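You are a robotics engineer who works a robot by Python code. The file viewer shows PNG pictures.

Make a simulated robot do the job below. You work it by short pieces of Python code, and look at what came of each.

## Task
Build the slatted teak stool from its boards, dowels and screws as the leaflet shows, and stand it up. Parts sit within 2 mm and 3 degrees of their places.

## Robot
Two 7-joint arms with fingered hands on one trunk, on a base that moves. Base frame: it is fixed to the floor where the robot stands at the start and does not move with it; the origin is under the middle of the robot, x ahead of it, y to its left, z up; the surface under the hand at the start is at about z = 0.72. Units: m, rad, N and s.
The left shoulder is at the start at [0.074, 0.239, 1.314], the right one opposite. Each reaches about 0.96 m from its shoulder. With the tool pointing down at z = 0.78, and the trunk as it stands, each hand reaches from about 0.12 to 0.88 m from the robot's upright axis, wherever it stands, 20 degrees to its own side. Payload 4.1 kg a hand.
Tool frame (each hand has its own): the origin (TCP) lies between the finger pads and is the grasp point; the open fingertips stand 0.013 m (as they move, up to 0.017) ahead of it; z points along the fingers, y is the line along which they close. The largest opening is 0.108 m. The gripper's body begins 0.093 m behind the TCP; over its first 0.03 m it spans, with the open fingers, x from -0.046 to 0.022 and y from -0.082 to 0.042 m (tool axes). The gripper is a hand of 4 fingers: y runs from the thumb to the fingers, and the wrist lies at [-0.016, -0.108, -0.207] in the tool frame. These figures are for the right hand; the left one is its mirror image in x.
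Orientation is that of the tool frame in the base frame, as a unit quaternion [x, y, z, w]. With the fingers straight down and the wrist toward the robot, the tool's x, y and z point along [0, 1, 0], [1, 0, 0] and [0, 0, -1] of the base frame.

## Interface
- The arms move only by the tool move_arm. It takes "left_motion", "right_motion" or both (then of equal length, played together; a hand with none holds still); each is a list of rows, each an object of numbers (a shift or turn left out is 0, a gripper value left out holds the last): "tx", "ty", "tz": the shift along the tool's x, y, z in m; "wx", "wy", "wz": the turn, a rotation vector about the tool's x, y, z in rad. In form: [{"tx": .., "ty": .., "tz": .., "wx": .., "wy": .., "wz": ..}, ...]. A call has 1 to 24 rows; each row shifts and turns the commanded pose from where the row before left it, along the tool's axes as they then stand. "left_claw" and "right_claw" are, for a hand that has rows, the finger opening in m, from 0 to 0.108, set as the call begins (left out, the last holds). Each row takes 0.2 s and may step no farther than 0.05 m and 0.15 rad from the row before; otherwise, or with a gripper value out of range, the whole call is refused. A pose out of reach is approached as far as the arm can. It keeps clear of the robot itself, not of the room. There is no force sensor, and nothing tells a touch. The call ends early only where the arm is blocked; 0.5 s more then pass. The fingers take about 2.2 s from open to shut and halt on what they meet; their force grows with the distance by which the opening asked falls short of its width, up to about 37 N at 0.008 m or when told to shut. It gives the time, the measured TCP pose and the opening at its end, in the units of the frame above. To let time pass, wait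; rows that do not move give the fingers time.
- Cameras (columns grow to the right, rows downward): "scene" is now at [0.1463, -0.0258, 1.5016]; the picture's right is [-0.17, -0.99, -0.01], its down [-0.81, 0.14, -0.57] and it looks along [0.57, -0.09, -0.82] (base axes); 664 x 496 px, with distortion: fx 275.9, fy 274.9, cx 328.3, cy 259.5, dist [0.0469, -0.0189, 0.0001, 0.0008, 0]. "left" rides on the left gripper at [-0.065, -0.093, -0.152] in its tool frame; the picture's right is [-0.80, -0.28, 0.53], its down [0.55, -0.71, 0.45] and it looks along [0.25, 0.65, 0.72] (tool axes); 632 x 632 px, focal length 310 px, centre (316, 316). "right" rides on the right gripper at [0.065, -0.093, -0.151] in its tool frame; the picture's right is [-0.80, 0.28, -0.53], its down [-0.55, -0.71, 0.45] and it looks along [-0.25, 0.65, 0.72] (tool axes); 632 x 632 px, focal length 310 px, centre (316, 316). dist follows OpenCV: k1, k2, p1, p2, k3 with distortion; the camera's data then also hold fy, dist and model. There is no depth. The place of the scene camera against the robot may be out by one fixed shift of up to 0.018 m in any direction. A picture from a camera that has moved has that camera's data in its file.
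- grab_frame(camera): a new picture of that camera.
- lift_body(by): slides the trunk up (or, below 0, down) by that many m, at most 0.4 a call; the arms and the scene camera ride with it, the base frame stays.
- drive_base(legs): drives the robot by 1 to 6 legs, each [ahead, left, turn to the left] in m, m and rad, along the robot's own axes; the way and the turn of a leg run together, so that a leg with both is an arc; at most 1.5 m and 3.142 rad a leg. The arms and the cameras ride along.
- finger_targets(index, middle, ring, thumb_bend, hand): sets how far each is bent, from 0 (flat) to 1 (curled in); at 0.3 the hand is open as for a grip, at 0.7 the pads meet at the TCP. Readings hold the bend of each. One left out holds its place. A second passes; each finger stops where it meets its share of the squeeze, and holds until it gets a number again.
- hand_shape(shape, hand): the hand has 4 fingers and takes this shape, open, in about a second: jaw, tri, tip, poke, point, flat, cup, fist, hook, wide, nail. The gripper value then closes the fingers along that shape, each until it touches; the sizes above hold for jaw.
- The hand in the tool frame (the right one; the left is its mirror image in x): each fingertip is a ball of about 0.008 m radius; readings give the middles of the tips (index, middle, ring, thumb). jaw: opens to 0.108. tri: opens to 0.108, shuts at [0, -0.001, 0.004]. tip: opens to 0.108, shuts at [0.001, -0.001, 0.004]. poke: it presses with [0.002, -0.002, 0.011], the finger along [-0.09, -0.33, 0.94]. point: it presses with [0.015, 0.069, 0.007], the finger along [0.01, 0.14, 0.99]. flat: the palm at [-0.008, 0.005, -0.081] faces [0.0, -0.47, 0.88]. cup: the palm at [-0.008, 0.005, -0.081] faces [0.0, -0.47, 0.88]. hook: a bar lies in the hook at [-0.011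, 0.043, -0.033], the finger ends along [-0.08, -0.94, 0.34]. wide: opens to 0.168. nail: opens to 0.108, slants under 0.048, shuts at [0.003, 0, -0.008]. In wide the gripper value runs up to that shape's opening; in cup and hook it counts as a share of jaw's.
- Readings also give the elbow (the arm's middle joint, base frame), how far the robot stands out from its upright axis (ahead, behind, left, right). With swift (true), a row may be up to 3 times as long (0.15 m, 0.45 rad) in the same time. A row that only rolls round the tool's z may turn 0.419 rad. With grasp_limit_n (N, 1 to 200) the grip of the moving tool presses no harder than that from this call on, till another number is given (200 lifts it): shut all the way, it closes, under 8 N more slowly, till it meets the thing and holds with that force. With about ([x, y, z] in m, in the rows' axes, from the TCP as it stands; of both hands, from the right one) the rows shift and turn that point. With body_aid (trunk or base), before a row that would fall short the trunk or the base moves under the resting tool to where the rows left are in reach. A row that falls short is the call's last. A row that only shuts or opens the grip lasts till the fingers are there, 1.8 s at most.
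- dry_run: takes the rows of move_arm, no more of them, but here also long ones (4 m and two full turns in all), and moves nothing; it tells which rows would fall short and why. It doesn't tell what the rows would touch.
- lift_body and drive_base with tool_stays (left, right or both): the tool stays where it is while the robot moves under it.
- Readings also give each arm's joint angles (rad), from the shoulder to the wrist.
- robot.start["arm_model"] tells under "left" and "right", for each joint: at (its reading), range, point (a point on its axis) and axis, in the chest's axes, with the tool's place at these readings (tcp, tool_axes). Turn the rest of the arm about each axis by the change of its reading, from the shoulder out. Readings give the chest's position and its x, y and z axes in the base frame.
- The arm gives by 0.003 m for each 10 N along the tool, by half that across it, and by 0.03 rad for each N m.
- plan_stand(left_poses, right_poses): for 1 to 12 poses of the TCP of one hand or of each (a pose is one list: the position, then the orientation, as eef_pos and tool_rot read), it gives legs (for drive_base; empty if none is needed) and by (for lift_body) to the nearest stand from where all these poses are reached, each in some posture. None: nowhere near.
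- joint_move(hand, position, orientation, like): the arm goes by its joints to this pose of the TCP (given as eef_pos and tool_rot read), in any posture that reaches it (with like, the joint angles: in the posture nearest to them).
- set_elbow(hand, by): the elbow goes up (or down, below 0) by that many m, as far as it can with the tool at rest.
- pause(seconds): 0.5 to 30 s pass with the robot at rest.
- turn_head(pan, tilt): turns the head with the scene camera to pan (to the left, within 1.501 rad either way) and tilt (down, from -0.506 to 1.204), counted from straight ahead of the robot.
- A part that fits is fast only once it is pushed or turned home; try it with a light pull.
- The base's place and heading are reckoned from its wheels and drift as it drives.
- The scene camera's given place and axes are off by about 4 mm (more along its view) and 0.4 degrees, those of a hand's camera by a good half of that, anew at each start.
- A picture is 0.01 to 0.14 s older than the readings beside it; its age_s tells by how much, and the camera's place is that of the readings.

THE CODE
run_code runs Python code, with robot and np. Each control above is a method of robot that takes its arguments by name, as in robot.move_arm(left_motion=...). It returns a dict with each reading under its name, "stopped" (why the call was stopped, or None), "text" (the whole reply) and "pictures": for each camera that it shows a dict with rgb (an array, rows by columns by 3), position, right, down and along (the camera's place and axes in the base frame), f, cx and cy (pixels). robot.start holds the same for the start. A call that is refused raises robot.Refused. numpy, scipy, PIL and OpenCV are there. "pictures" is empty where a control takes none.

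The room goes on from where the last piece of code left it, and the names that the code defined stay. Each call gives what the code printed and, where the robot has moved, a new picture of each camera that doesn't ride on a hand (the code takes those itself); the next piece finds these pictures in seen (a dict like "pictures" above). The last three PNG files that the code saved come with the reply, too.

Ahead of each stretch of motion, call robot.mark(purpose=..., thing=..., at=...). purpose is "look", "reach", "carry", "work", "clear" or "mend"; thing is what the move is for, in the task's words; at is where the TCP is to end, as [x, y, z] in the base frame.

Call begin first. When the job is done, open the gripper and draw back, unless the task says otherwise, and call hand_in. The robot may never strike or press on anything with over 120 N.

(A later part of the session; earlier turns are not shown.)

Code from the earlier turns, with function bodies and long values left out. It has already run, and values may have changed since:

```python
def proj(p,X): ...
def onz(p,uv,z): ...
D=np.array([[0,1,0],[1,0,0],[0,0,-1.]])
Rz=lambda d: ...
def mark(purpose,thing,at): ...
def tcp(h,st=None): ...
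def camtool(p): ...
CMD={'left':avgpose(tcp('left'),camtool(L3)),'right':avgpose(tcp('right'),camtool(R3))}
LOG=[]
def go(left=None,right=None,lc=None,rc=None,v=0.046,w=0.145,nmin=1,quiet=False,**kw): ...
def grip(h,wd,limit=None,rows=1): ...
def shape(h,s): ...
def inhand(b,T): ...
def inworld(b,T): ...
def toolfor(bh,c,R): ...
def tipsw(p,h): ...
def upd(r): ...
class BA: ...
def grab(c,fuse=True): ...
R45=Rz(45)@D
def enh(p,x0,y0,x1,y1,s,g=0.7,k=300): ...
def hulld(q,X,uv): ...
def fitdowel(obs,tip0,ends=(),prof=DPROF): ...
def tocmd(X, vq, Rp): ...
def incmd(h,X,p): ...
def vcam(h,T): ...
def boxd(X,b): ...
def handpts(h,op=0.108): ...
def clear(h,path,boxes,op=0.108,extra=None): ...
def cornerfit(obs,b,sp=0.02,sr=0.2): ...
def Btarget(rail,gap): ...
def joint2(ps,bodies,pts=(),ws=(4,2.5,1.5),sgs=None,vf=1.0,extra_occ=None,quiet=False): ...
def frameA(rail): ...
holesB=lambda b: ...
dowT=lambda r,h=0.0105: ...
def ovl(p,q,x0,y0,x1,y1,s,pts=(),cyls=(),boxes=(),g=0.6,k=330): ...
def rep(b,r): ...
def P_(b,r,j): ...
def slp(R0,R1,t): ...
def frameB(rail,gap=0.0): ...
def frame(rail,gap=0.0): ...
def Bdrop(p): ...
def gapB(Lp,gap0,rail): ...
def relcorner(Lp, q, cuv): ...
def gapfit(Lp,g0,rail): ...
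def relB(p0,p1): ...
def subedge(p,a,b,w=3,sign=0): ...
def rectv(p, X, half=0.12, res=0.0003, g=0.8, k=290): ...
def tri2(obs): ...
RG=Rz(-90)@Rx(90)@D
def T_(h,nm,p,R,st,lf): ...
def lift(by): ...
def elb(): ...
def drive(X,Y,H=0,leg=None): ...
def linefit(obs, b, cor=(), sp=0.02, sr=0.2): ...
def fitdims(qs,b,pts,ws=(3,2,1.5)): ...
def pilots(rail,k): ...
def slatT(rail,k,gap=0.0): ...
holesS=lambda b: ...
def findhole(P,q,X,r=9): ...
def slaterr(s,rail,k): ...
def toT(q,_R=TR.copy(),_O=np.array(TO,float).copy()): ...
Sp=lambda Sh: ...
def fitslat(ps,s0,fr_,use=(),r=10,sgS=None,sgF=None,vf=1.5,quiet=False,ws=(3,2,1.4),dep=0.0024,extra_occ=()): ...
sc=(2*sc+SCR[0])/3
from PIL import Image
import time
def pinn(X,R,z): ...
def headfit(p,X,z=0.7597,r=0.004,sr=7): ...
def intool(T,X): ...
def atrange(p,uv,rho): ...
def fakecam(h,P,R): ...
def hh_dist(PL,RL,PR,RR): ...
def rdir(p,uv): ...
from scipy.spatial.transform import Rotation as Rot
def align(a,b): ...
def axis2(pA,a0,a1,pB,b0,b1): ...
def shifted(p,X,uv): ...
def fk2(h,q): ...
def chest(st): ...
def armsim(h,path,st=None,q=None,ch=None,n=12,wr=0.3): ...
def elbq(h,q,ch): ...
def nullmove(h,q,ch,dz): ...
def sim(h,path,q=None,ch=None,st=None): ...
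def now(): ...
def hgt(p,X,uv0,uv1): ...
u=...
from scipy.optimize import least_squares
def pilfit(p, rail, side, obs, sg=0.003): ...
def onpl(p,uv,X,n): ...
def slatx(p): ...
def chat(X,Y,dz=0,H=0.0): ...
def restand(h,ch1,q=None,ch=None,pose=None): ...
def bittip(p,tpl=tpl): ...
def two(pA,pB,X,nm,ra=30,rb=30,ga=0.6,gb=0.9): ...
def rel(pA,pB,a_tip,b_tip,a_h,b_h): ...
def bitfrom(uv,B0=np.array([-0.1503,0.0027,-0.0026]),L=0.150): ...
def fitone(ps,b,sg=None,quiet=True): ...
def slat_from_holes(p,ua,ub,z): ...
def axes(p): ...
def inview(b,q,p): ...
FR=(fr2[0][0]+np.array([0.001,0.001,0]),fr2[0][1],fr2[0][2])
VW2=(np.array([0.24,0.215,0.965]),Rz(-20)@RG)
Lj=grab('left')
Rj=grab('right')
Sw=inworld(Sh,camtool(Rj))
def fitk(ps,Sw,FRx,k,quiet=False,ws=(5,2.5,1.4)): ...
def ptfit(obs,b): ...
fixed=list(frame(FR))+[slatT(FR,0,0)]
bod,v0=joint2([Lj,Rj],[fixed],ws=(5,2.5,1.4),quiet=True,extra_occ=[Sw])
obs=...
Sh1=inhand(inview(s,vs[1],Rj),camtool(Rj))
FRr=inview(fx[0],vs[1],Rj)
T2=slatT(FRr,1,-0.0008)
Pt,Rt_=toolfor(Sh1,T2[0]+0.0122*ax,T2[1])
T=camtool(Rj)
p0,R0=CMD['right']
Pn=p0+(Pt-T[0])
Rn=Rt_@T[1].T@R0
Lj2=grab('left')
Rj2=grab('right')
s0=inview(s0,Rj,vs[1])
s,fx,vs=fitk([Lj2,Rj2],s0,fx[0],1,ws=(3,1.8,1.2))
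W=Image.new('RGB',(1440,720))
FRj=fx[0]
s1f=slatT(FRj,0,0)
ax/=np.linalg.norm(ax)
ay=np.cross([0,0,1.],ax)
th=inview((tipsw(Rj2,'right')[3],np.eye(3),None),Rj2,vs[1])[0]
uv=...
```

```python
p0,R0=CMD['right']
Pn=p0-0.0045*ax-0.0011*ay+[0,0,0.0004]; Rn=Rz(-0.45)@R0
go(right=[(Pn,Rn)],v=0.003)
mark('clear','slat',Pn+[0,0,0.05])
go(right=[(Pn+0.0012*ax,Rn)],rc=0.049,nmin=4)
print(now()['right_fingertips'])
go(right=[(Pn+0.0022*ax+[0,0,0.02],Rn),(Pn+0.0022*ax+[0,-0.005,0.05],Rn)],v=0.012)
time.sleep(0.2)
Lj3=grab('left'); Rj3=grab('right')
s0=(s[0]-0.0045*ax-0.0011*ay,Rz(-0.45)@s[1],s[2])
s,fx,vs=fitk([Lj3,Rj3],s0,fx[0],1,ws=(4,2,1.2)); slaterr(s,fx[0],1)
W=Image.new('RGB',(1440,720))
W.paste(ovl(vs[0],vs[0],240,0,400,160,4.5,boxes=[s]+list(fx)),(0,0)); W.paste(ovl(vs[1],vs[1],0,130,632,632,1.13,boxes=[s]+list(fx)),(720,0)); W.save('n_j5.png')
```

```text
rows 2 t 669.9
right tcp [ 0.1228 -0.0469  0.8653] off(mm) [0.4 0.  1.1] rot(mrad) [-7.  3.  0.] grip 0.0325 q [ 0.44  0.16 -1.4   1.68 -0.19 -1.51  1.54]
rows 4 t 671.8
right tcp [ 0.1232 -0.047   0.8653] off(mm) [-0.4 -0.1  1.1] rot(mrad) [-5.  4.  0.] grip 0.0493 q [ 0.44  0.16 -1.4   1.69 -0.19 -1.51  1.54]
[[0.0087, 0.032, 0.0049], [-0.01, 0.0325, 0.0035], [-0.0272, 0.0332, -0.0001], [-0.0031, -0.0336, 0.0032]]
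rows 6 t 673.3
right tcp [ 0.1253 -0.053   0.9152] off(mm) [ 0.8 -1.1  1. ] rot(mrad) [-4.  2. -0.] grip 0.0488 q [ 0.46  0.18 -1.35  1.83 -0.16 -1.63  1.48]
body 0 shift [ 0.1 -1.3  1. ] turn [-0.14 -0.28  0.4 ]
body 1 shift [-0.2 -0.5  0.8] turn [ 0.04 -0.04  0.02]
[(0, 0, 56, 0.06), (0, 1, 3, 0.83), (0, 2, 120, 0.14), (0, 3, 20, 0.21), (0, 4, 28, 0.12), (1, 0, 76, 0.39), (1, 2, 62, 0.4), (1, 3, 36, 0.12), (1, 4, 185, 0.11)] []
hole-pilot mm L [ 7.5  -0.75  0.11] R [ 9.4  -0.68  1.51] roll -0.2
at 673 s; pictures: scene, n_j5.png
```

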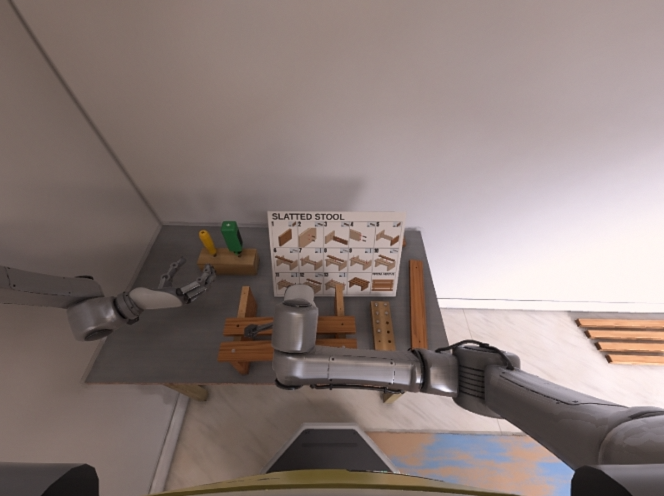

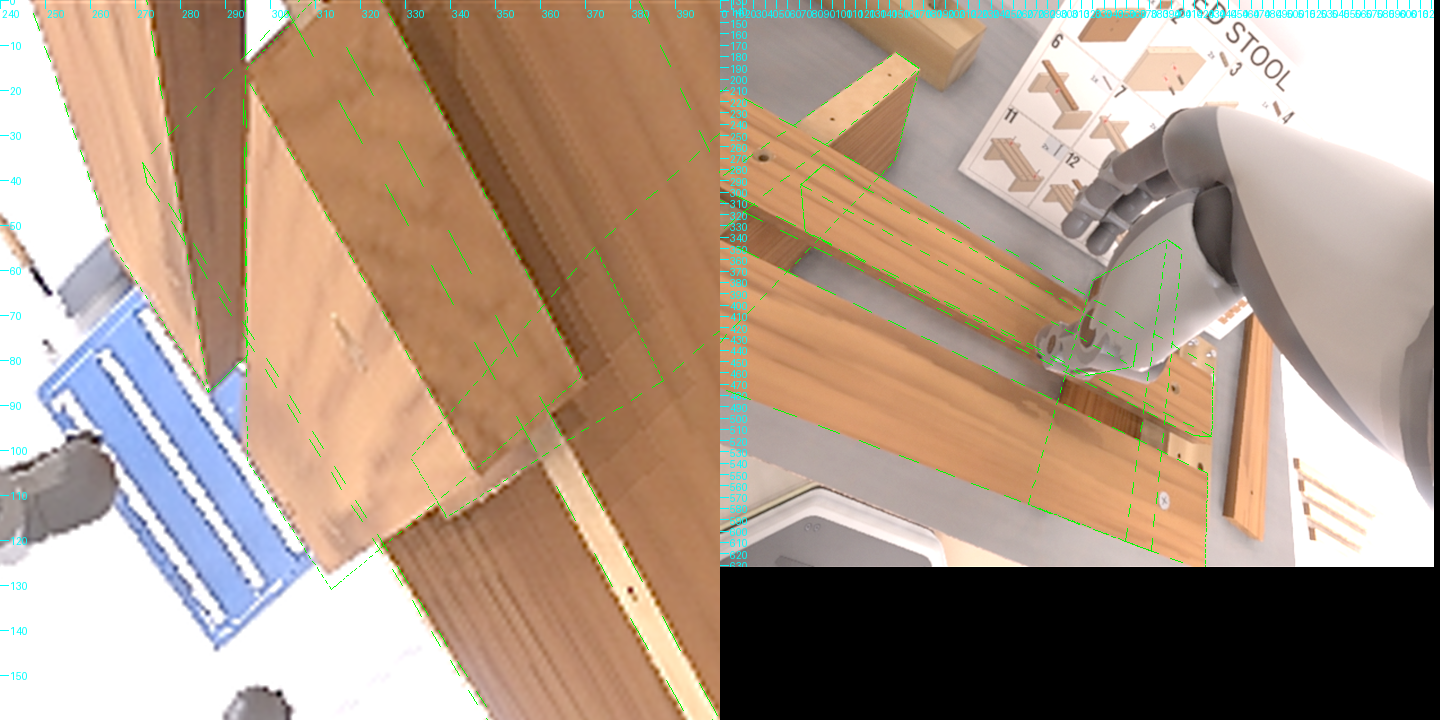

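```python
import inspect, time
from PIL import Image
pS=grab('scene');pR=grab('right');pL=grab('left')
Image.fromarray(pS['rgb']).resize((1328,992),Image.LANCZOS).save('c3_s0.png')
Image.fromarray(pR['rgb']).save('c3_r0.png');Image.fromarray(pL['rgb']).save('c3_l0.png')
print(tcp('right'),tcp('left'))
```

```text
(array([ 0.1253, -0.053 ,  0.9152]), array([[-0.0169,  0.9998, -0.0042],
       [ 0.9998,  0.0169,  0.0074],
       [ 0.0075, -0.0041, -1.    ]])) (array([0.2376, 0.2144, 0.9659]), array([[-0.0045, -0.3473,  0.9377],
       [-0.    , -0.9377, -0.3473],
       [ 1.    , -0.0016,  0.0042]]))
at 673 s; pictures: c3_s0.png, c3_r0.png, c3_l0.png
```

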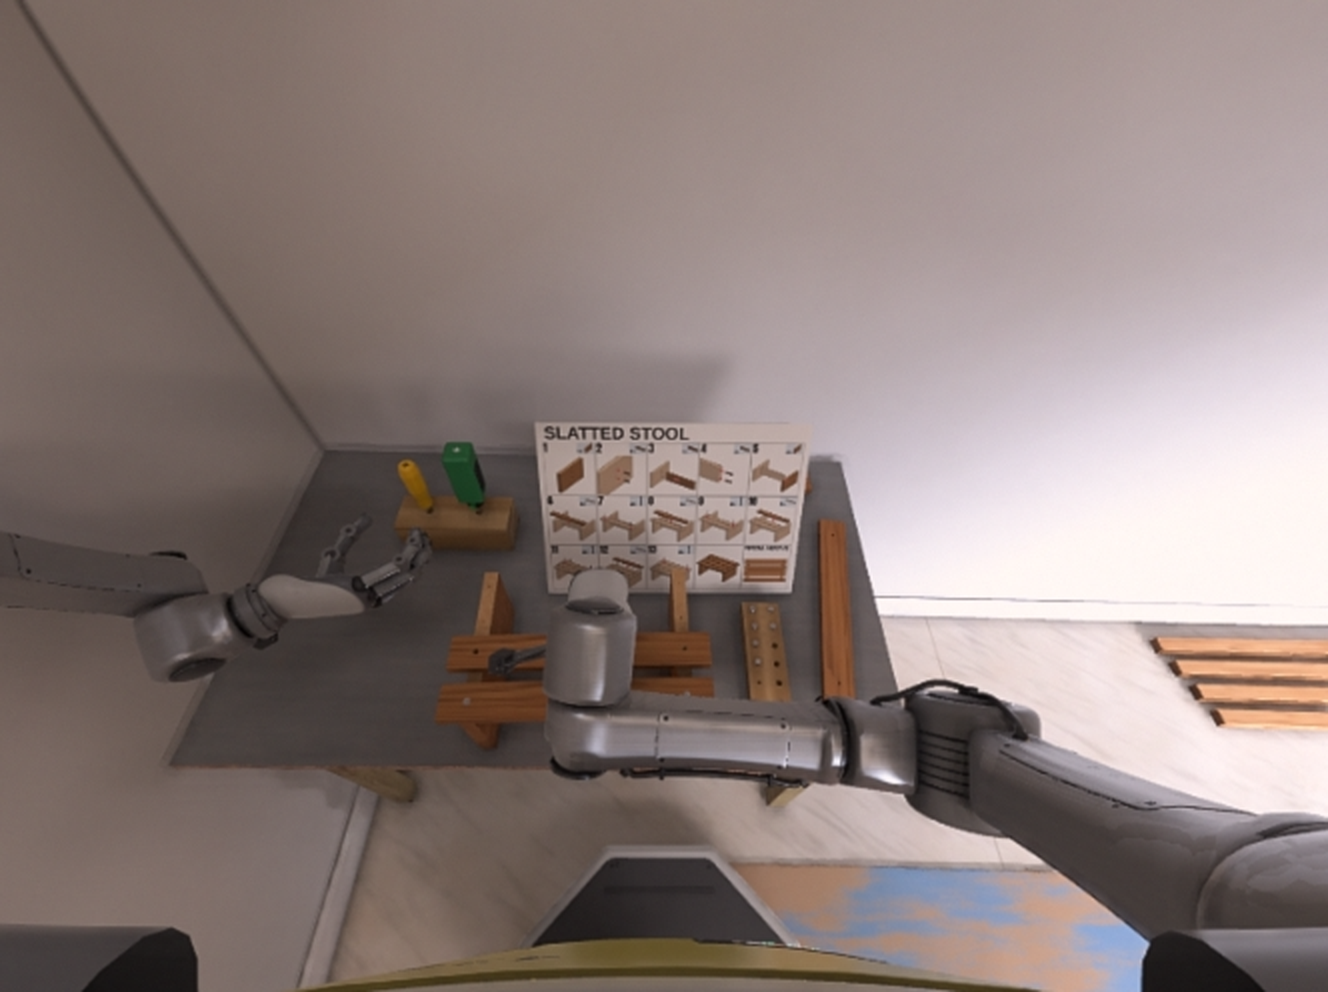

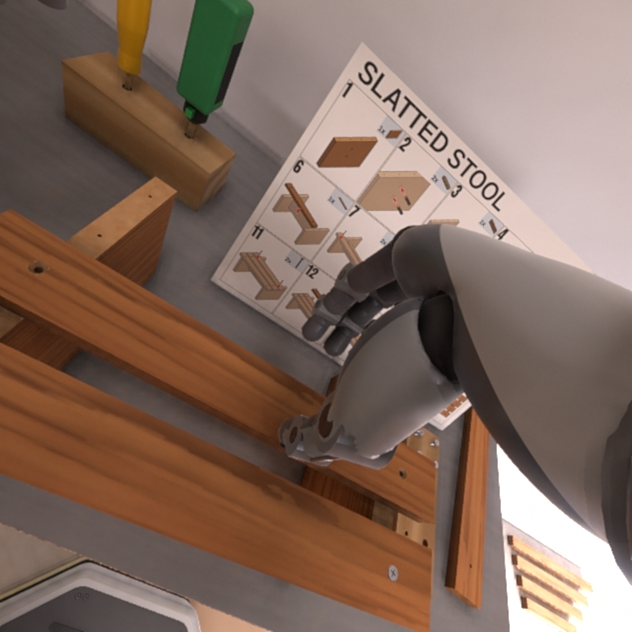

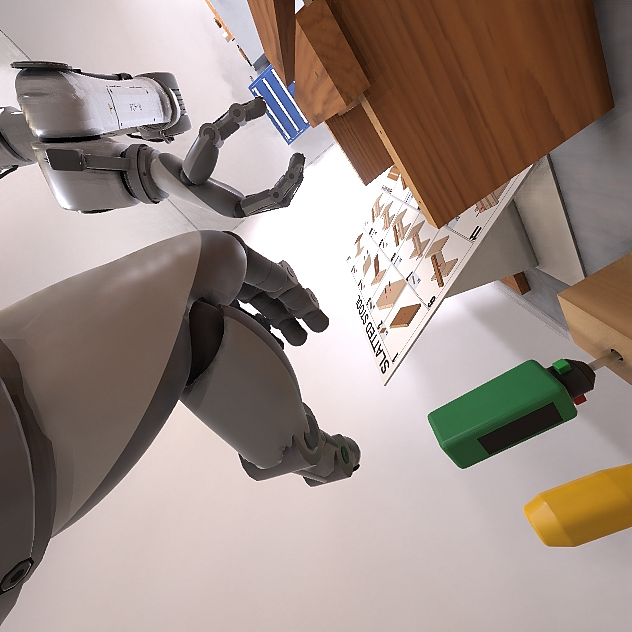

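```python
print(pL['position'],pL['raw'][0], pL['along'])
print(RG); print(VW2); print(CMD['left'])
print(FR); print(s)
for k in range(4): print(k,pilots(FR,k))
im=ovl(pL,pL,230,0,480,250,4,pts=[pilots(FR,k)[0] for k in range(4)],boxes=list(frame(fx[0]))+[s] if False else ())
im.save('c3_l1.png')
```

```text
[0.1285 0.354  0.9001] [0.1296 0.3542 0.8991] [ 0.4468 -0.8588  0.2507]
[[ 0.  0.  1.]
 [ 0. -1.  0.]
 [ 1.  0. -0.]]
(array([0.24 , 0.215, 0.965]), array([[ 0.    , -0.342 ,  0.9397],
       [-0.    , -0.9397, -0.342 ],
       [ 1.    ,  0.    , -0.    ]]))
(array([0.24 , 0.215, 0.965]), array([[ 0.    , -0.342 ,  0.9397],
       [-0.    , -0.9397, -0.342 ],
       [ 1.    ,  0.    , -0.    ]]))
(array([ 0.1419, -0.0279,  0.7953]), array([[ 0.0385, -0.0024, -0.9993],
       [-0.9993, -0.0035, -0.0385],
       [-0.0034,  1.    , -0.0025]]), [0.26, 0.07, 0.0192])
(array([ 0.1222, -0.0307,  0.8602]), array([[-0.0404, -0.9992, -0.0038],
       [ 0.9992, -0.0404,  0.0049],
       [-0.005 , -0.0036,  1.    ]]), array([0.35 , 0.046, 0.016]))
0 [array([0.0494, 0.1081, 0.8505]), array([ 0.0602, -0.1709,  0.8496])]
1 [array([0.1074, 0.1103, 0.8507]), array([ 0.1181, -0.1687,  0.8497])]
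2 [array([0.1653, 0.1125, 0.8508]), array([ 0.1761, -0.1665,  0.8499])]
3 [array([0.2233, 0.1148, 0.851 ]), array([ 0.234 , -0.1642,  0.85  ])]
at 673 s; pictures: c3_l1.png
```

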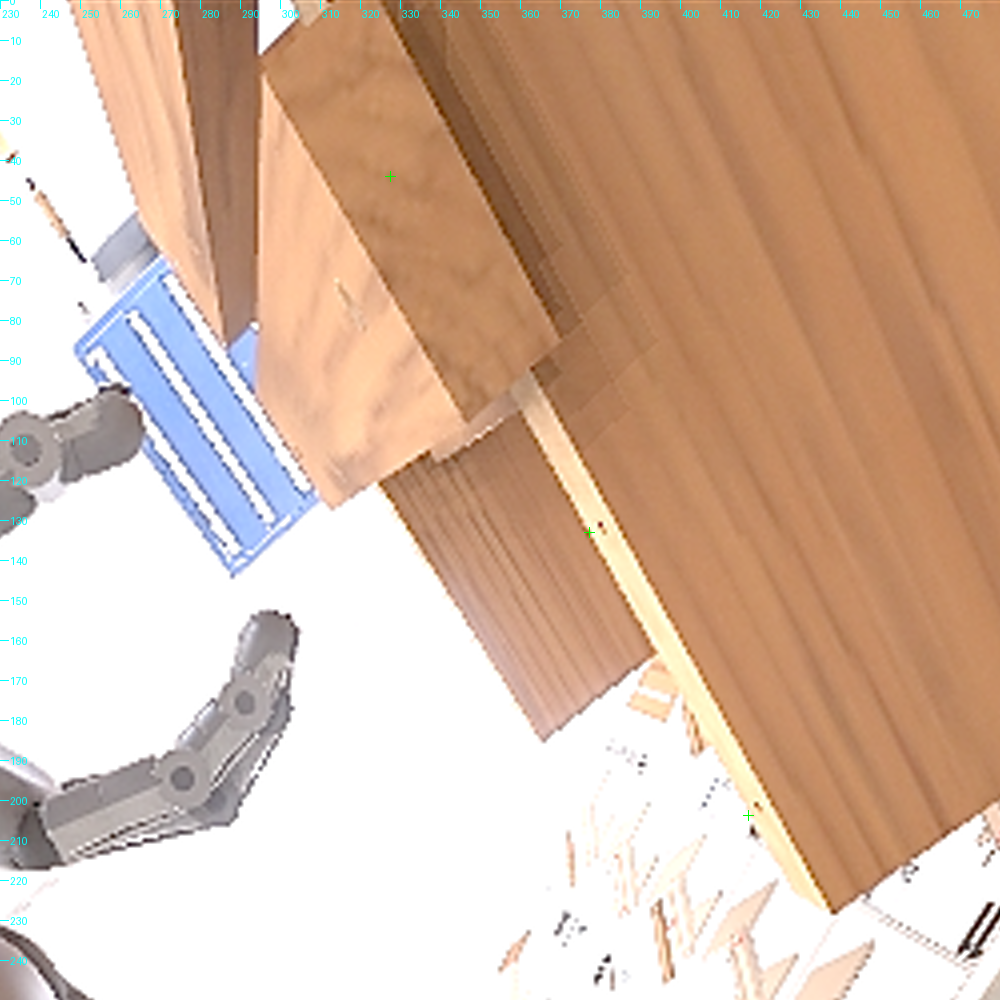

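```python
print(R45)
P=np.array([0.148,-0.290,0.751])
for nm,pt in [('cam',[0.065,-0.093,-0.151]),('b1',[0.022,0.042,-0.1]),('b2',[0.022,-0.082,-0.1]),('b3',[-0.046,0.042,-0.1]),('b4',[-0.046,-0.082,-0.1]),('f',[0.025,0.069,-0.05])]:
    print(nm,np.round(P+R45@np.array(pt),3))
for X in [(0.148,-0.290),(0.178,-0.290),(0.208,-0.289),(0.238,-0.288),(0.208,-0.320),(0.238,-0.319)]:
    print(X, headfit(pS,X,sr=4))
for l in LOG[-60:]: print(l[0],np.round(l[1][0],4),np.round((l[2][0]-l[1][0])*1000,1))
```

```text
[[-0.7071  0.7071  0.    ]
 [ 0.7071  0.7071  0.    ]
 [ 0.      0.     -1.    ]]
cam [ 0.036 -0.31   0.902]
b1 [ 0.162 -0.245  0.851]
b2 [ 0.074 -0.332  0.851]
b3 [ 0.21  -0.293  0.851]
b4 [ 0.123 -0.381  0.851]
f [ 0.179 -0.224  0.801]
(0.148, -0.29) (array([ 0.1489, -0.2979,  0.7597]), array([378.3369, 330.099 ]), np.float32(0.15950672))
(0.178, -0.29) (array([ 0.1789, -0.2973,  0.7597]), array([377.1195, 321.0458]), np.float32(0.13637851))
(0.208, -0.289) (array([ 0.2073, -0.2995,  0.7597]), array([376.8885, 312.8543]), np.float32(0.12760371))
(0.238, -0.288) (array([ 0.2363, -0.2995,  0.7597]), array([375.9593, 304.7552]), np.float32(0.134055))
(0.208, -0.32) (array([ 0.209 , -0.3291,  0.7597]), array([385.8853, 312.4793]), np.float32(0.118908204))
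(0.238, -0.319) (array([ 0.2391, -0.3299,  0.7597]), array([385.0212, 304.1274]), np.float32(0.09791538))
right [ 0.1212 -0.2932  0.7555] [0.3 1.3 1.2]
right [ 0.1212 -0.2932  0.7525] [ 1.2 -0.4 -1. ]
right [ 0.1194 -0.2923  0.7529] [ 0.3 -0.6 -0.7]
right [ 0.1194 -0.2923  0.7929] [ 1.2  1.2 -0.6]
left [0.405 0.179 0.878] [-0.3 -0.   2. ]
left [0.405 0.179 0.953] [-0.8 -0.4  1.8]
right [0.088 0.03  0.95 ] [-1.4  0.  -1.1]
right [0.0478 0.1056 0.9062] [2.6 0.3 1.1]
right [0.0478 0.1042 0.8987] [ 2.2 -0.2  0.1]
right [0.0468 0.1046 0.8972] [ 0.4 -1.   0.4]
right [0.0468 0.1046 0.8917] [ 1.1 -1.   4.4]
right [0.0468 0.1046 0.8959] [ 1.7 -0.8  0.7]
left [0.315 0.168 0.965] [-0.5  2.8  1.8]
left [0.178 0.192 0.965] [-2.9 -2.9  0.3]
right [0.0468 0.1046 0.8979] [ 1.2 -0.2  1.4]
right [0.0479 0.105  0.8977] [-0.1 -0.4  1.2]
right [0.0489 0.1057 0.8967] [-0.1 -0.3 -0.3]
right [0.0489 0.1057 0.8897] [ 0.5 -0.6  1.5]
right [0.0489 0.1057 0.8827] [ 0.3  0.6 -0. ]
right [0.0469 0.1017 0.9177] [ 0.7 -1.   1.7]
right [0.0498 0.1081 0.884 ] [-0.4  0.7  0.1]
right [0.0498 0.1081 0.874 ] [ 0.  -1.1  0.1]
right [0.0533 0.1081 0.874 ] [-1.9  0.6 -0.1]
right [0.0544 0.1081 0.874 ] [ 0.4 -0.   0.1]
right [0.0544 0.1081 0.909 ] [ 0.1  0.3 -1.7]
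left [0.0526 0.1166 1.047 ] [-0.   0.2  1.6]
left [0.0512 0.1119 1.0365] [-0.8 -1.2  0.1]
left [0.0512 0.1117 1.0305] [-0.4 -1.5  2.3]
left [0.0506 0.1117 1.0265] [-2.1 -1.2  3.2]
left [0.051  0.1117 1.0185] [-1.7  0.   5.9]
left [0.051  0.1117 1.0095] [-0.2 -1.3  8. ]
left [0.051  0.1117 1.0065] [-0.7 -0.5  8.1]
left [0.051  0.1117 1.0045] [-1.3 -1.4  8.8]
left [0.051  0.1087 1.0465] [-1.7 -1.4  1.1]
left [ 0.0634 -0.1803  1.042 ] [-1.7 -0.3 -1.5]
right [ 0.15  -0.33   0.915] [3.4 1.2 4.9]
left [ 0.0634 -0.1785  1.0371] [-1.1 -1.2 -1.4]
left [ 0.0633 -0.1787  1.0291] [-1.1 -1.2  0.8]
left [ 0.0633 -0.1787  1.0161] [-1.9 -2.   7.7]
left [ 0.0633 -0.1787  1.0056] [-1.2 -0.4  8.7]
left [ 0.0633 -0.1787  1.0036] [-0.5  0.3 10. ]
left [ 0.0633 -0.1787  1.0456] [-1.6  1.1  1.3]
left [0.4137 0.1725 0.9549] [-0.2 -2.7  1.1]
left [0.4091 0.171  0.9296] [-1.2  0.8 -0.2]
left [0.4091 0.171  0.885 ] [-1.5  0.7  1.4]
left [0.4091 0.171  0.8745] [-2.7  1.5  1.4]
left [0.275 0.279 0.84 ] [-0.7  1.5  1.3]
left [0.2905 0.2754 0.765 ] [-0.6  0.5  0.7]
left [0.2908 0.2754 0.7345] [-1.7  0.8  0.7]
left [0.2878 0.2754 0.7695] [ 0.8  1.  -0.7]
left [ 0.139  -0.052   1.1079] [-1.6 -0.1 -1.2]
right [ 0.1888 -0.1296  1.0745] [1.2 0.4 2.7]
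right [ 0.1425 -0.0633  1.0751] [-0.5 -1.5  1. ]
left [0.24  0.215 0.965] [-1.  -0.1 -0.8]
right [ 0.14  -0.085  1.06 ] [-0.6 -0.8  1.5]
right [ 0.1253 -0.0451  0.8756] [ 0.8  1.5 -1.7]
right [ 0.1269 -0.0457  0.8638] [ 0.4 -0.   0.8]
right [ 0.1224 -0.0469  0.8642] [0.4 0.  1.1]
right [ 0.1236 -0.0469  0.8642] [-0.4 -0.1  1.1]
right [ 0.1246 -0.0519  0.9142] [ 0.8 -1.1  1. ]
at 673 s; pictures: none, as the robot has not moved
```

```python
X0=np.array([0.148,-0.290,0.7597])
Pg=pinn(X0,R45,0.768)
mark('reach','screw',pinn(X0,R45,0.751))
shape('right','nail')
path=[((0.135,-0.20,0.925),slp(D,R45,0.6) if True else R45),((Pg[0],Pg[1],0.86),R45),(Pg,R45)]
sim('right',path)
go(right=path,rc=0.018)
time.sleep(0.3)
pR=grab('right')
Xh,uv,sc=headfit(pR,X0); print(Xh,uv,sc)
u=np.round(uv).astype(int)
enh(pR,u[0]-60,u[1]-60,u[0]+60,u[1]+60,8).save('c3_r1.png')
print(now()['right_fingertips'], now()['right_grip_width'])
```

```text
right nail 0.1054 [[0.0011, 0.0615, 0.0022], [-0.0098, -0.0032, -0.0468], [-0.0262, -0.007, -0.0555], [-0.0076, -0.0607, 0.0021]]
Traceback (most recent call last):
  File "code299", line 7, in <module>
    sim('right',path)
    ~~~^^^^^^^^^^^^^^
  File "code230", line 16, in sim
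    st=st or ST; ch=ch or chest(st); rg=np.array(robot.start['arm_model'][h]['range'])
                          ~~~~~^^^^
  File "code229", line 10, in chest
    return toT(np.array(st['chest position'])), TR.T@np.array(st['chest axes']).T
                        ~~^^^^^^^^^^^^^^^^^^
KeyError: 'chest position'
at 674 s; pictures: scene
```

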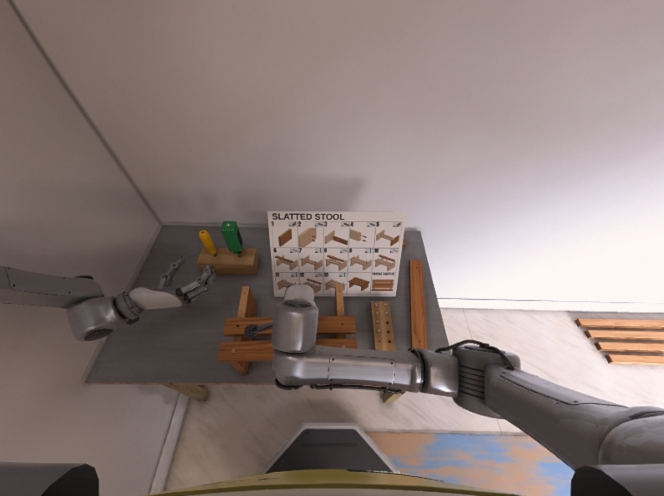

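```python
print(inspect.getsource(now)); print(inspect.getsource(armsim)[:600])
sim('right',path,st=now())
```

```text
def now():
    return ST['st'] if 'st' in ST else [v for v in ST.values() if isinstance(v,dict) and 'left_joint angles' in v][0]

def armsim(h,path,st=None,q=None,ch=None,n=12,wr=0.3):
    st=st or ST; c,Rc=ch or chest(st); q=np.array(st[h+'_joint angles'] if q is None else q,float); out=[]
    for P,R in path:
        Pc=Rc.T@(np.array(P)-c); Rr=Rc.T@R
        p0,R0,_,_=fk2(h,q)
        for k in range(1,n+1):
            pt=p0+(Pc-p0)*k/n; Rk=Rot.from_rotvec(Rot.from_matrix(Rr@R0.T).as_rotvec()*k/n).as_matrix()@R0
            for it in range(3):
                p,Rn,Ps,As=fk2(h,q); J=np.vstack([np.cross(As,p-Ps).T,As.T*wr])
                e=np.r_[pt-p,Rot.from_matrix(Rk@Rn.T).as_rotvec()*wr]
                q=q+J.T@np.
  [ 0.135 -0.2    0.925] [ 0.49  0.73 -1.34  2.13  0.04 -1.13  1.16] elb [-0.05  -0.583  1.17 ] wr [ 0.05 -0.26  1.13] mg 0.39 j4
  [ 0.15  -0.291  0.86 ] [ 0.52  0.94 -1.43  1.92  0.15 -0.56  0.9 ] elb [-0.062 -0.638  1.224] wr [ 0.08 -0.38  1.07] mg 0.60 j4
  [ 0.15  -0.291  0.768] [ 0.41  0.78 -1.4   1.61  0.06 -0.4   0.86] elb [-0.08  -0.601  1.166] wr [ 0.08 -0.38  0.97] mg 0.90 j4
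at 674 s; pictures: none, as the robot has not moved
```

```python
go(right=path,rc=0.018)
time.sleep(0.3)
pR=grab('right')
Xh,uv,sc=headfit(pR,X0); print(Xh,uv,sc)
u=np.round(uv).astype(int)
enh(pR,u[0]-60,u[1]-60,u[0]+60,u[1]+60,8).save('c3_r1.png')
print(now()['right_fingertips'], now()['right_grip_width'])
```

```text
rows 11 t 676.8
right tcp [ 0.1487 -0.2907  0.7691] off(mm) [-1.3  0.5  1.1] rot(mrad) [-2.  4.  2.] grip 0.0186 q [ 0.4   0.78 -1.4   1.64  0.03 -0.43  0.88]
[ 0.147  -0.2892  0.7597] [301.2014 381.9082] 0.1137797
[[0.0028, 0.0173, -0.0069], [-0.0088, -0.0032, -0.0505], [-0.027, -0.0078, -0.0593], [0.0009, -0.0171, -0.0097]] 0.0186
at 677 s; pictures: scene, c3_r1.png
```

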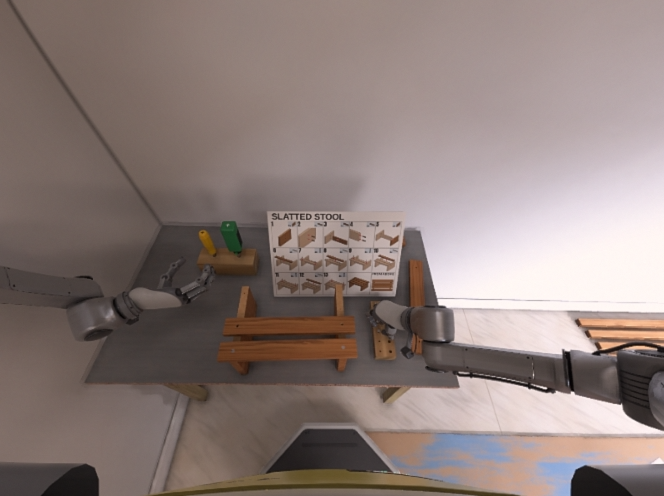

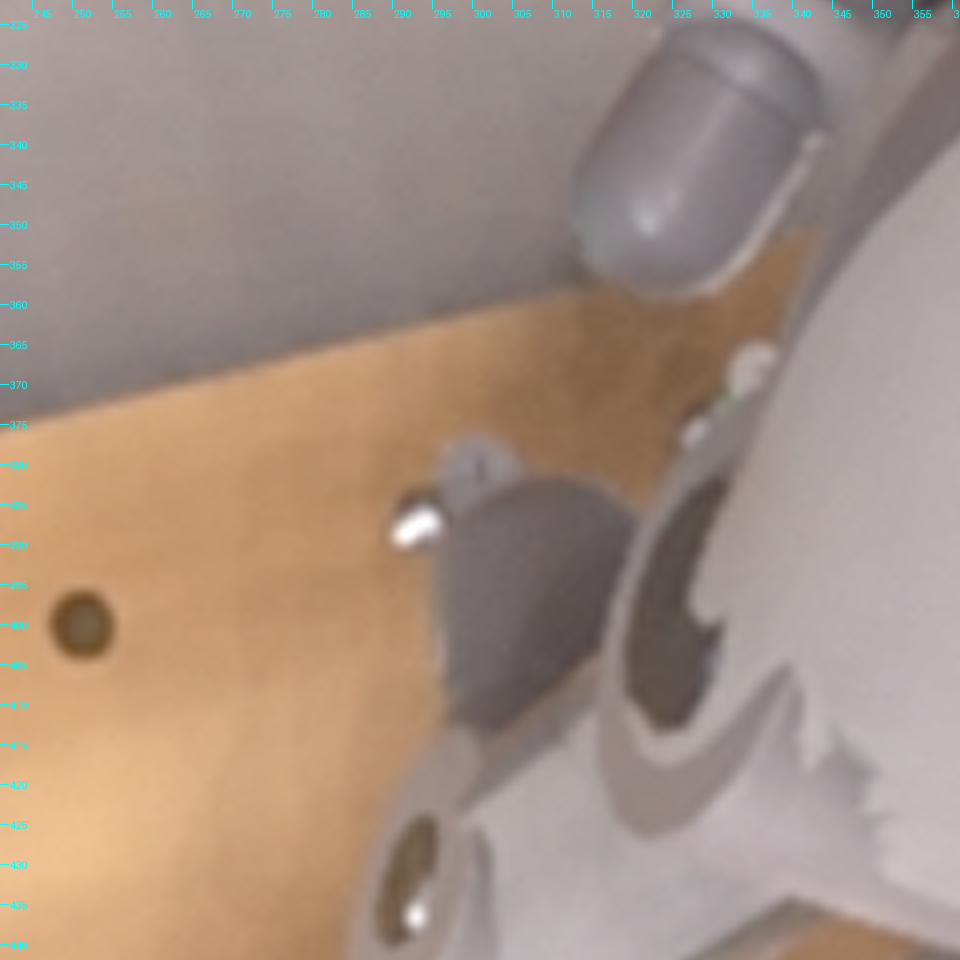

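```python
def aimpin(p,Xh,zt=0.7518,tgt=(315,369.3)):
    T=camtool(p); dz=zt-T[0][2]
    q=dict(p); q['position']=p['position']+[0,0,dz]
    Y=onz(q,np.array(tgt,float),Xh[2]); d=Xh-Y; d[2]=dz
    return T[0]+d, d
Pt,d=aimpin(pR,Xh); print(Pt,d,'pinn',pinn(Xh,R45,0.7518),camtool(pR)[0],CMD['right'][0])
Pc=Pt.copy(); Pc[:2]=Pt[:2]+0.3*(CMD['right'][0]-camtool(pR)[0])[:2]; Pc[2]=0.7555
go(right=[(Pc,R45)],v=0.007)
time.sleep(0.3)
pR=grab('right')
Xh2,uv,sc=headfit(pR,Xh,sr=4); print(Xh2,uv,sc, aimpin(pR,Xh2))
enh(pR,275,330,355,410,12).save('c3_r2.png')
```

```text
[ 0.1477 -0.293   0.7518] [-0.0006 -0.0024 -0.0169] pinn [ 0.149  -0.2904  0.7518] [ 0.1483 -0.2907  0.7687] [ 0.15   -0.2911  0.768 ]
rows 2 t 677.6
right tcp [ 0.1483 -0.2934  0.7551] off(mm) [ 0.1 -0.2 -0.4] rot(mrad) [-2. -0.  2.] grip 0.0184 q [ 0.39  0.76 -1.39  1.59  0.01 -0.4   0.87]
[ 0.1497 -0.2899  0.7597] [315.3598 371.5178] 0.125974 (array([ 0.1505, -0.2937,  0.7518]), array([ 0.0026, -0.0007, -0.0038]))
at 678 s; pictures: scene, c3_r2.png
```

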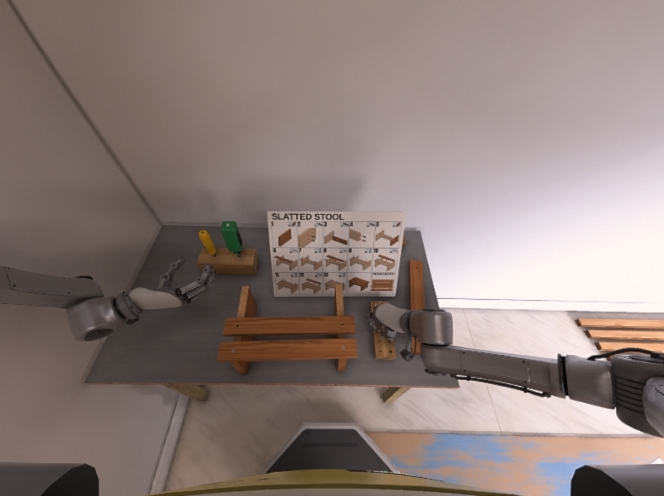

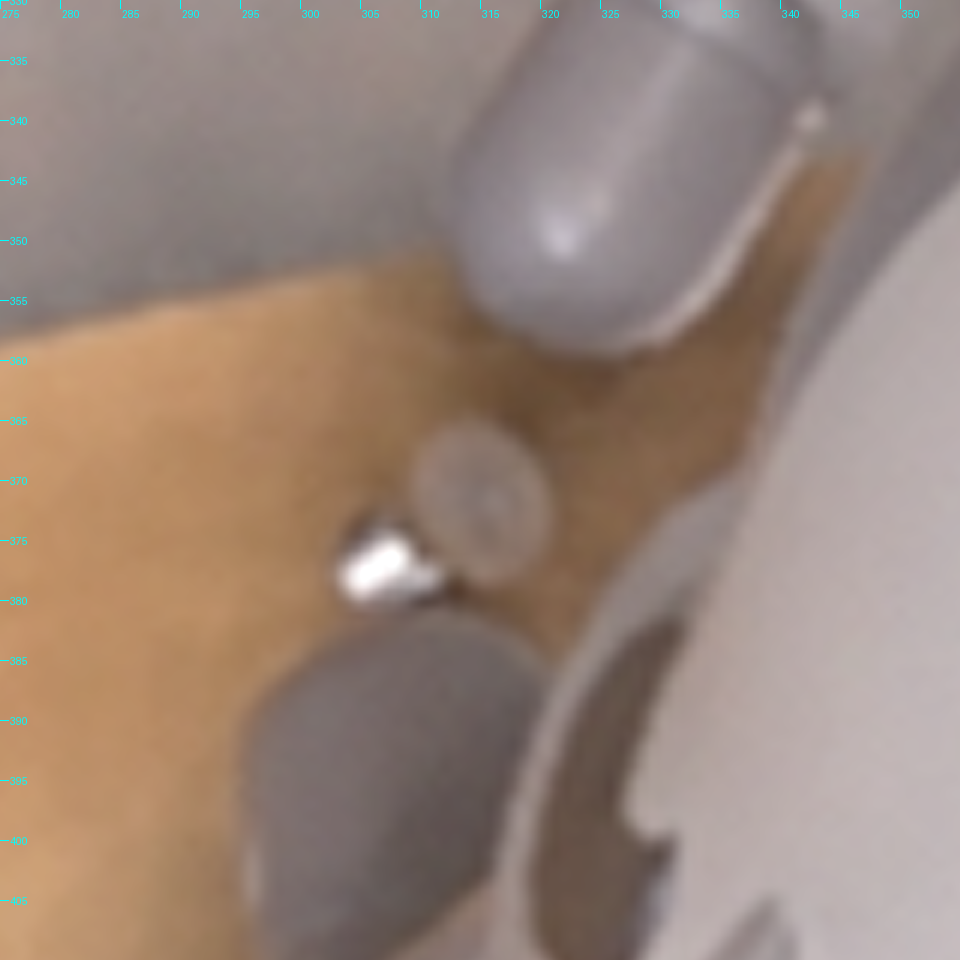

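```python
Pc=CMD['right'][0]+[0.0019,-0.0005,0]; Pc[2]=0.7515
go(right=[(Pc,R45)],v=0.007)
time.sleep(0.3)
pR=grab('right')
Xh2,uv,sc=headfit(pR,Xh2,sr=4); print(Xh2,uv,sc, aimpin(pR,Xh2))
print(now()['right_fingertips'])
enh(pR,275,330,355,410,12).save('c3_r3.png')
```

```text
rows 1 t 678.1
right tcp [ 0.149  -0.2943  0.7537] off(mm) [-1.1 -0.6  2.2] rot(mrad) [-2. -0.  2.] grip 0.0184 q [ 0.39  0.75 -1.39  1.57  0.01 -0.39  0.87]
[ 0.1501 -0.2898  0.7597] [316.3334 368.3903] 0.15749533 (array([ 0.1509, -0.2936,  0.7518]), array([ 0.0021,  0.0005, -0.0013]))
[[0.0028, 0.0173, -0.0069], [-0.0088, -0.0032, -0.0505], [-0.027, -0.0078, -0.0593], [0.0009, -0.0171, -0.0097]]
at 679 s; pictures: scene, c3_r3.png
```

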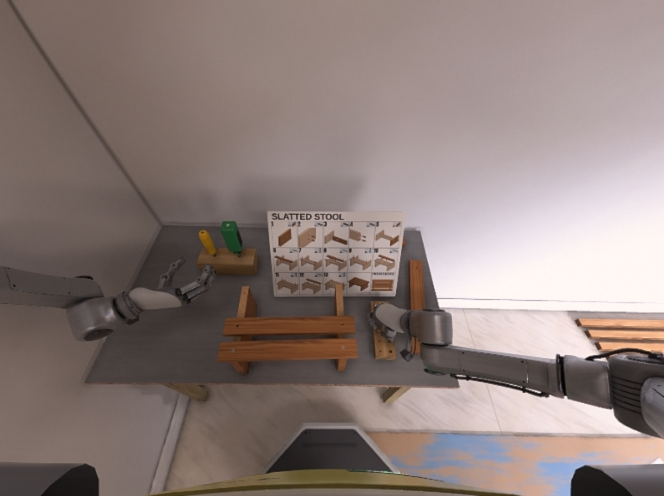

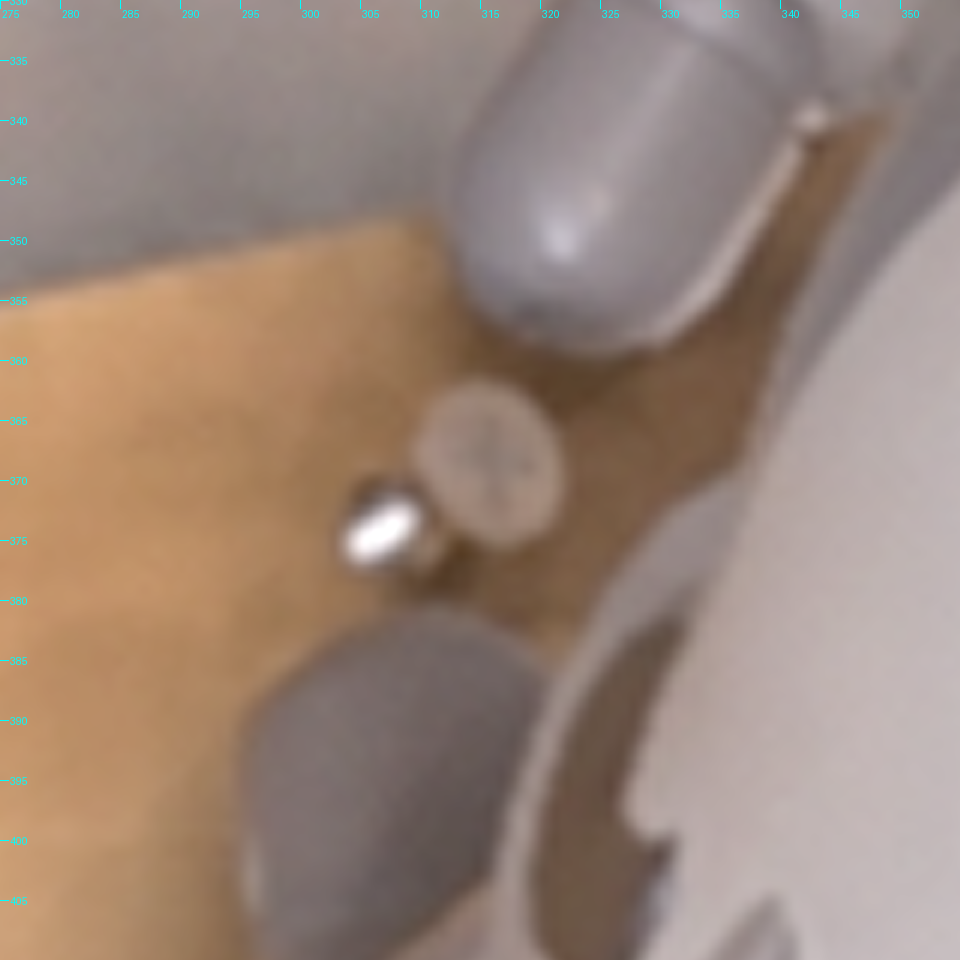

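```python
r=grip('right',0.0,limit=5)
r=upd(robot.pause(seconds=0.6)); print(r['right_grip_width'],r['right_fingertips'])
pR=grab('right')
enh(pR,275,330,355,410,12).save('c3_r4.png')
```

```text
right grip 0.0053 bend [0.73, 0.99, 1.0, 0.3] tips [[0.0031, 0.0091, -0.0079], [-0.0087, -0.0031, -0.0612], [-0.0271, -0.0052, -0.0692], [0.0017, -0.0102, -0.0105]]
0.0055 [[0.0031, 0.0091, -0.0079], [-0.0087, -0.0031, -0.0612], [-0.0271, -0.0052, -0.0692], [0.0017, -0.0102, -0.0105]]
at 681 s; pictures: scene, c3_r4.png
```

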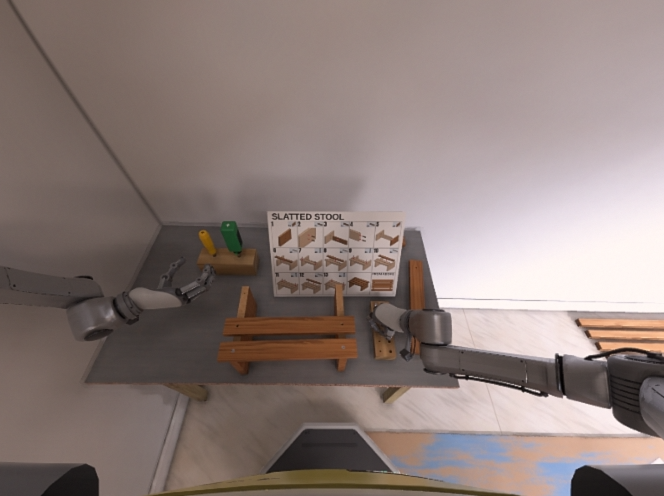

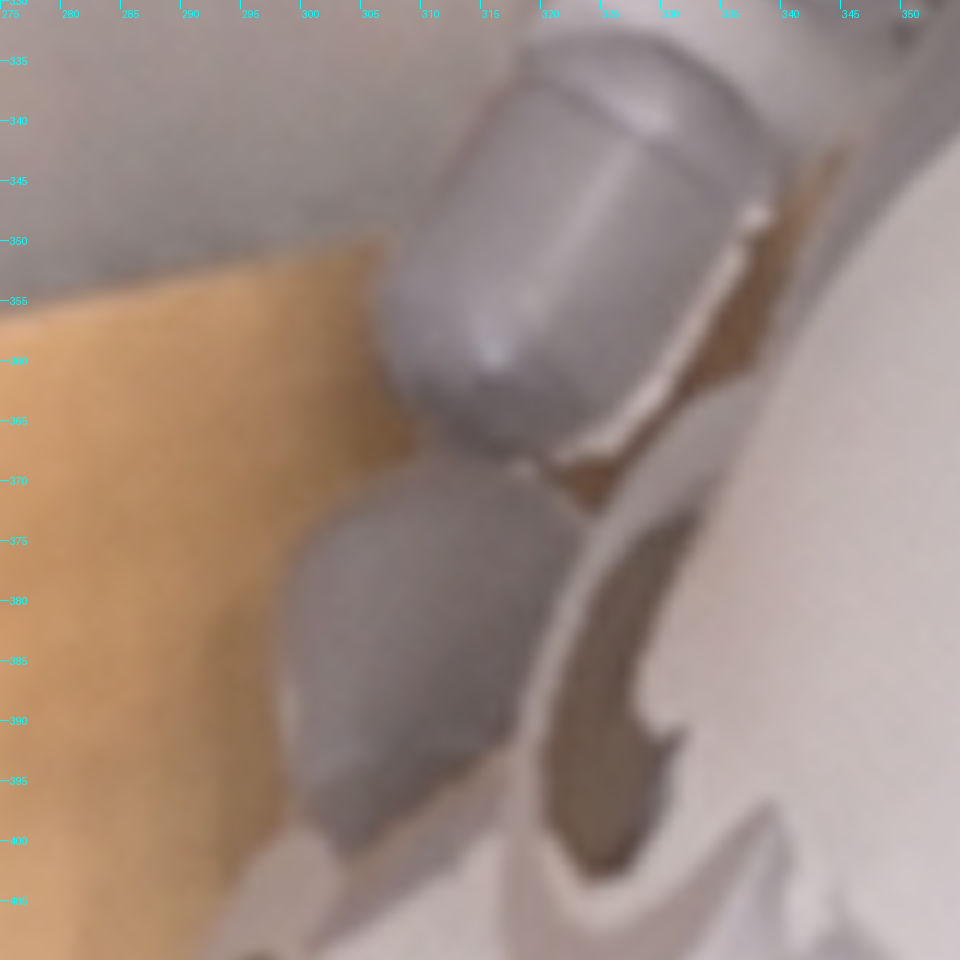

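```python
mark('carry','screw',[0.125,-0.168,0.895])
Pc=CMD['right'][0]+[0,0,0.042]
go(right=[(Pc,R45)],v=0.008)
time.sleep(0.3)
pR=grab('right'); print(now()['right_fingertips'],now()['right_grip_width'])
enh(pR,255,330,355,430,9).save('c3_r5.png')
```

```text
rows 7 t 683.3
right tcp [ 0.1499 -0.2946  0.7935] off(mm) [-0.2 -0.9  0. ] rot(mrad) [-2. -0.  2.] grip 0.0009 q [ 0.42  0.82 -1.4   1.72  0.06 -0.48  0.87]
[[0.0021, 0.0069, -0.0085], [-0.0097, -0.0032, -0.0586], [-0.027, -0.0059, -0.0668], [0.0021, -0.0082, -0.0091]] 0.0009
at 683 s; pictures: scene, c3_r5.png
```

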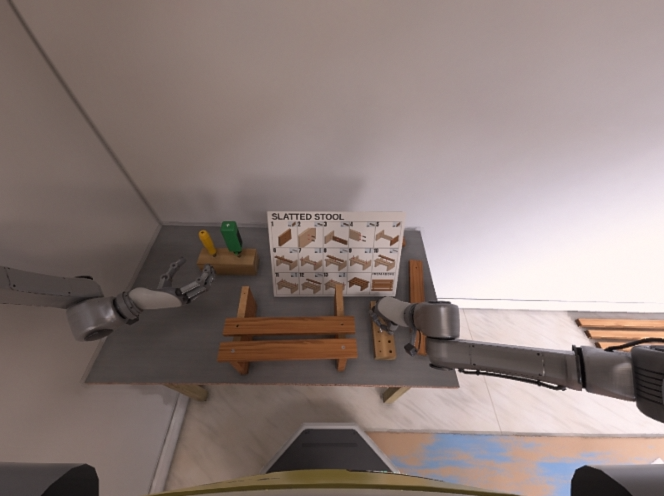

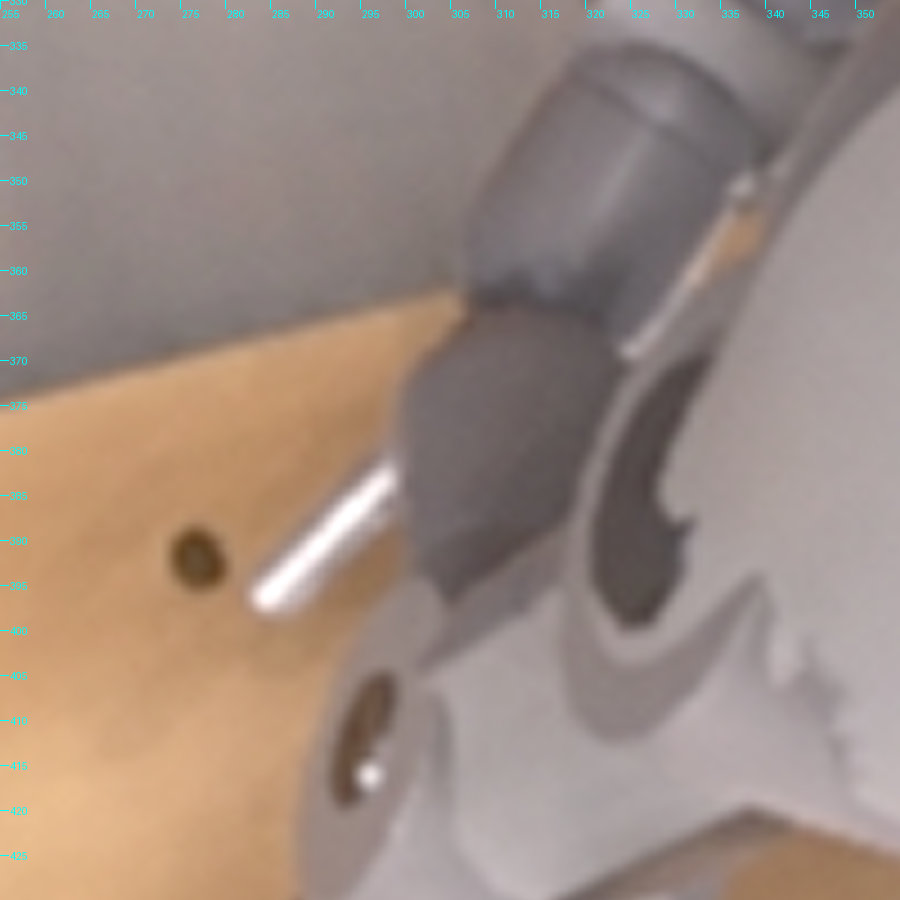

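```python
T=camtool(pR)
for z in [0.0,0.015,0.03,0.035]: print(z,proj(pR,T[0]+T[1]@np.array([0.002,0.001,z])))
hs=holesS(s); print(hs)
mark('carry','screw',[0.115,0.110,0.895])
path=[((0.148,-0.285,0.90),R45),((0.135,-0.20,0.935),R45),((0.118,0.03,0.935),R45),((0.117,0.108,0.917),R45)]
sim('right',path,st=now())
print(hh_dist(*tcp('left'),np.array(path[-1][0]),R45))
```

```text
0.0 [309.0413 376.1467]
0.015 [296.793  383.4805]
0.03 [285.8267 390.0467]
0.035 [282.422  392.0853]
[array([0.1165, 0.1088, 0.8675]), array([ 0.1278, -0.1702,  0.8689])]
  [ 0.148 -0.285  0.9  ] [ 0.56  0.99 -1.43  2.04  0.19 -0.64  0.9 ] elb [-0.054 -0.648  1.245] wr [ 0.08 -0.37  1.11] mg 0.48 j4
  [ 0.135 -0.2    0.935] [ 0.63  0.84 -1.44  2.14  0.19 -0.89  0.96] elb [-0.018 -0.603  1.22 ] wr [ 0.07 -0.29  1.14] mg 0.37 j4
  [0.118 0.03  0.935] [ 0.75  0.25 -1.48  1.84  0.19 -1.18  1.06] elb [ 0.039 -0.394  1.151] wr [ 0.05 -0.06  1.14] mg 0.65 j2
  [0.117 0.108 0.917] [ 0.78  0.05 -1.5   1.6   0.19 -1.14  1.08] elb [ 0.035 -0.315  1.147] wr [0.05 0.02 1.12] mg 0.45 j2
0.050000220383795965
at 683 s; pictures: none, as the robot has not moved
```

```python
print(now()['left_fingertips'])
PR=np.array([0.117,0.108,0.90])
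for PL,yaw in [((0.24,0.215,0.965),-20),((0.24,0.235,0.965),-20),((0.24,0.25,0.965),-20),((0.25,0.25,0.965),-25)]:
    print(PL,hh_dist(np.array(PL),Rz(yaw)@RG,PR,R45))
```

```text
[[-0.0091, 0.0426, 0.0048], [0.0094, 0.0425, 0.0038], [0.0274, 0.0425, -0.0001], [0.0051, -0.0436, 0.0038]]
(0.24, 0.215, 0.965) 0.05502790121912341
(0.24, 0.235, 0.965) 0.07346824207699638
(0.24, 0.25, 0.965) 0.08774803191445976
(0.25, 0.25, 0.965) 0.09706110783363632
at 683 s; pictures: none, as the robot has not moved
```

```python
go(right=path)
time.sleep(0.35)
pR=grab('right');pL=grab('left'); print(now()['right_fingertips'])
T=tcp('right')
two(pR,pL,T[0]+[0,0,-0.03],'c3_t1.png',ra=45,rb=45)
```

```text
rows 15 t 686.8
right tcp [0.118  0.1091 0.9168] off(mm) [ 1.   1.1 -0.2] rot(mrad) [-4.  2.  2.] grip 0.0 q [ 0.8   0.03 -1.53  1.59  0.19 -1.15  1.11]
[[0.0043, 0.0072, -0.0066], [-0.0091, -0.0028, -0.0604], [-0.0267, -0.0051, -0.069], [0.0019, -0.0071, -0.0087]]
at 687 s; pictures: scene, c3_t1.png
```

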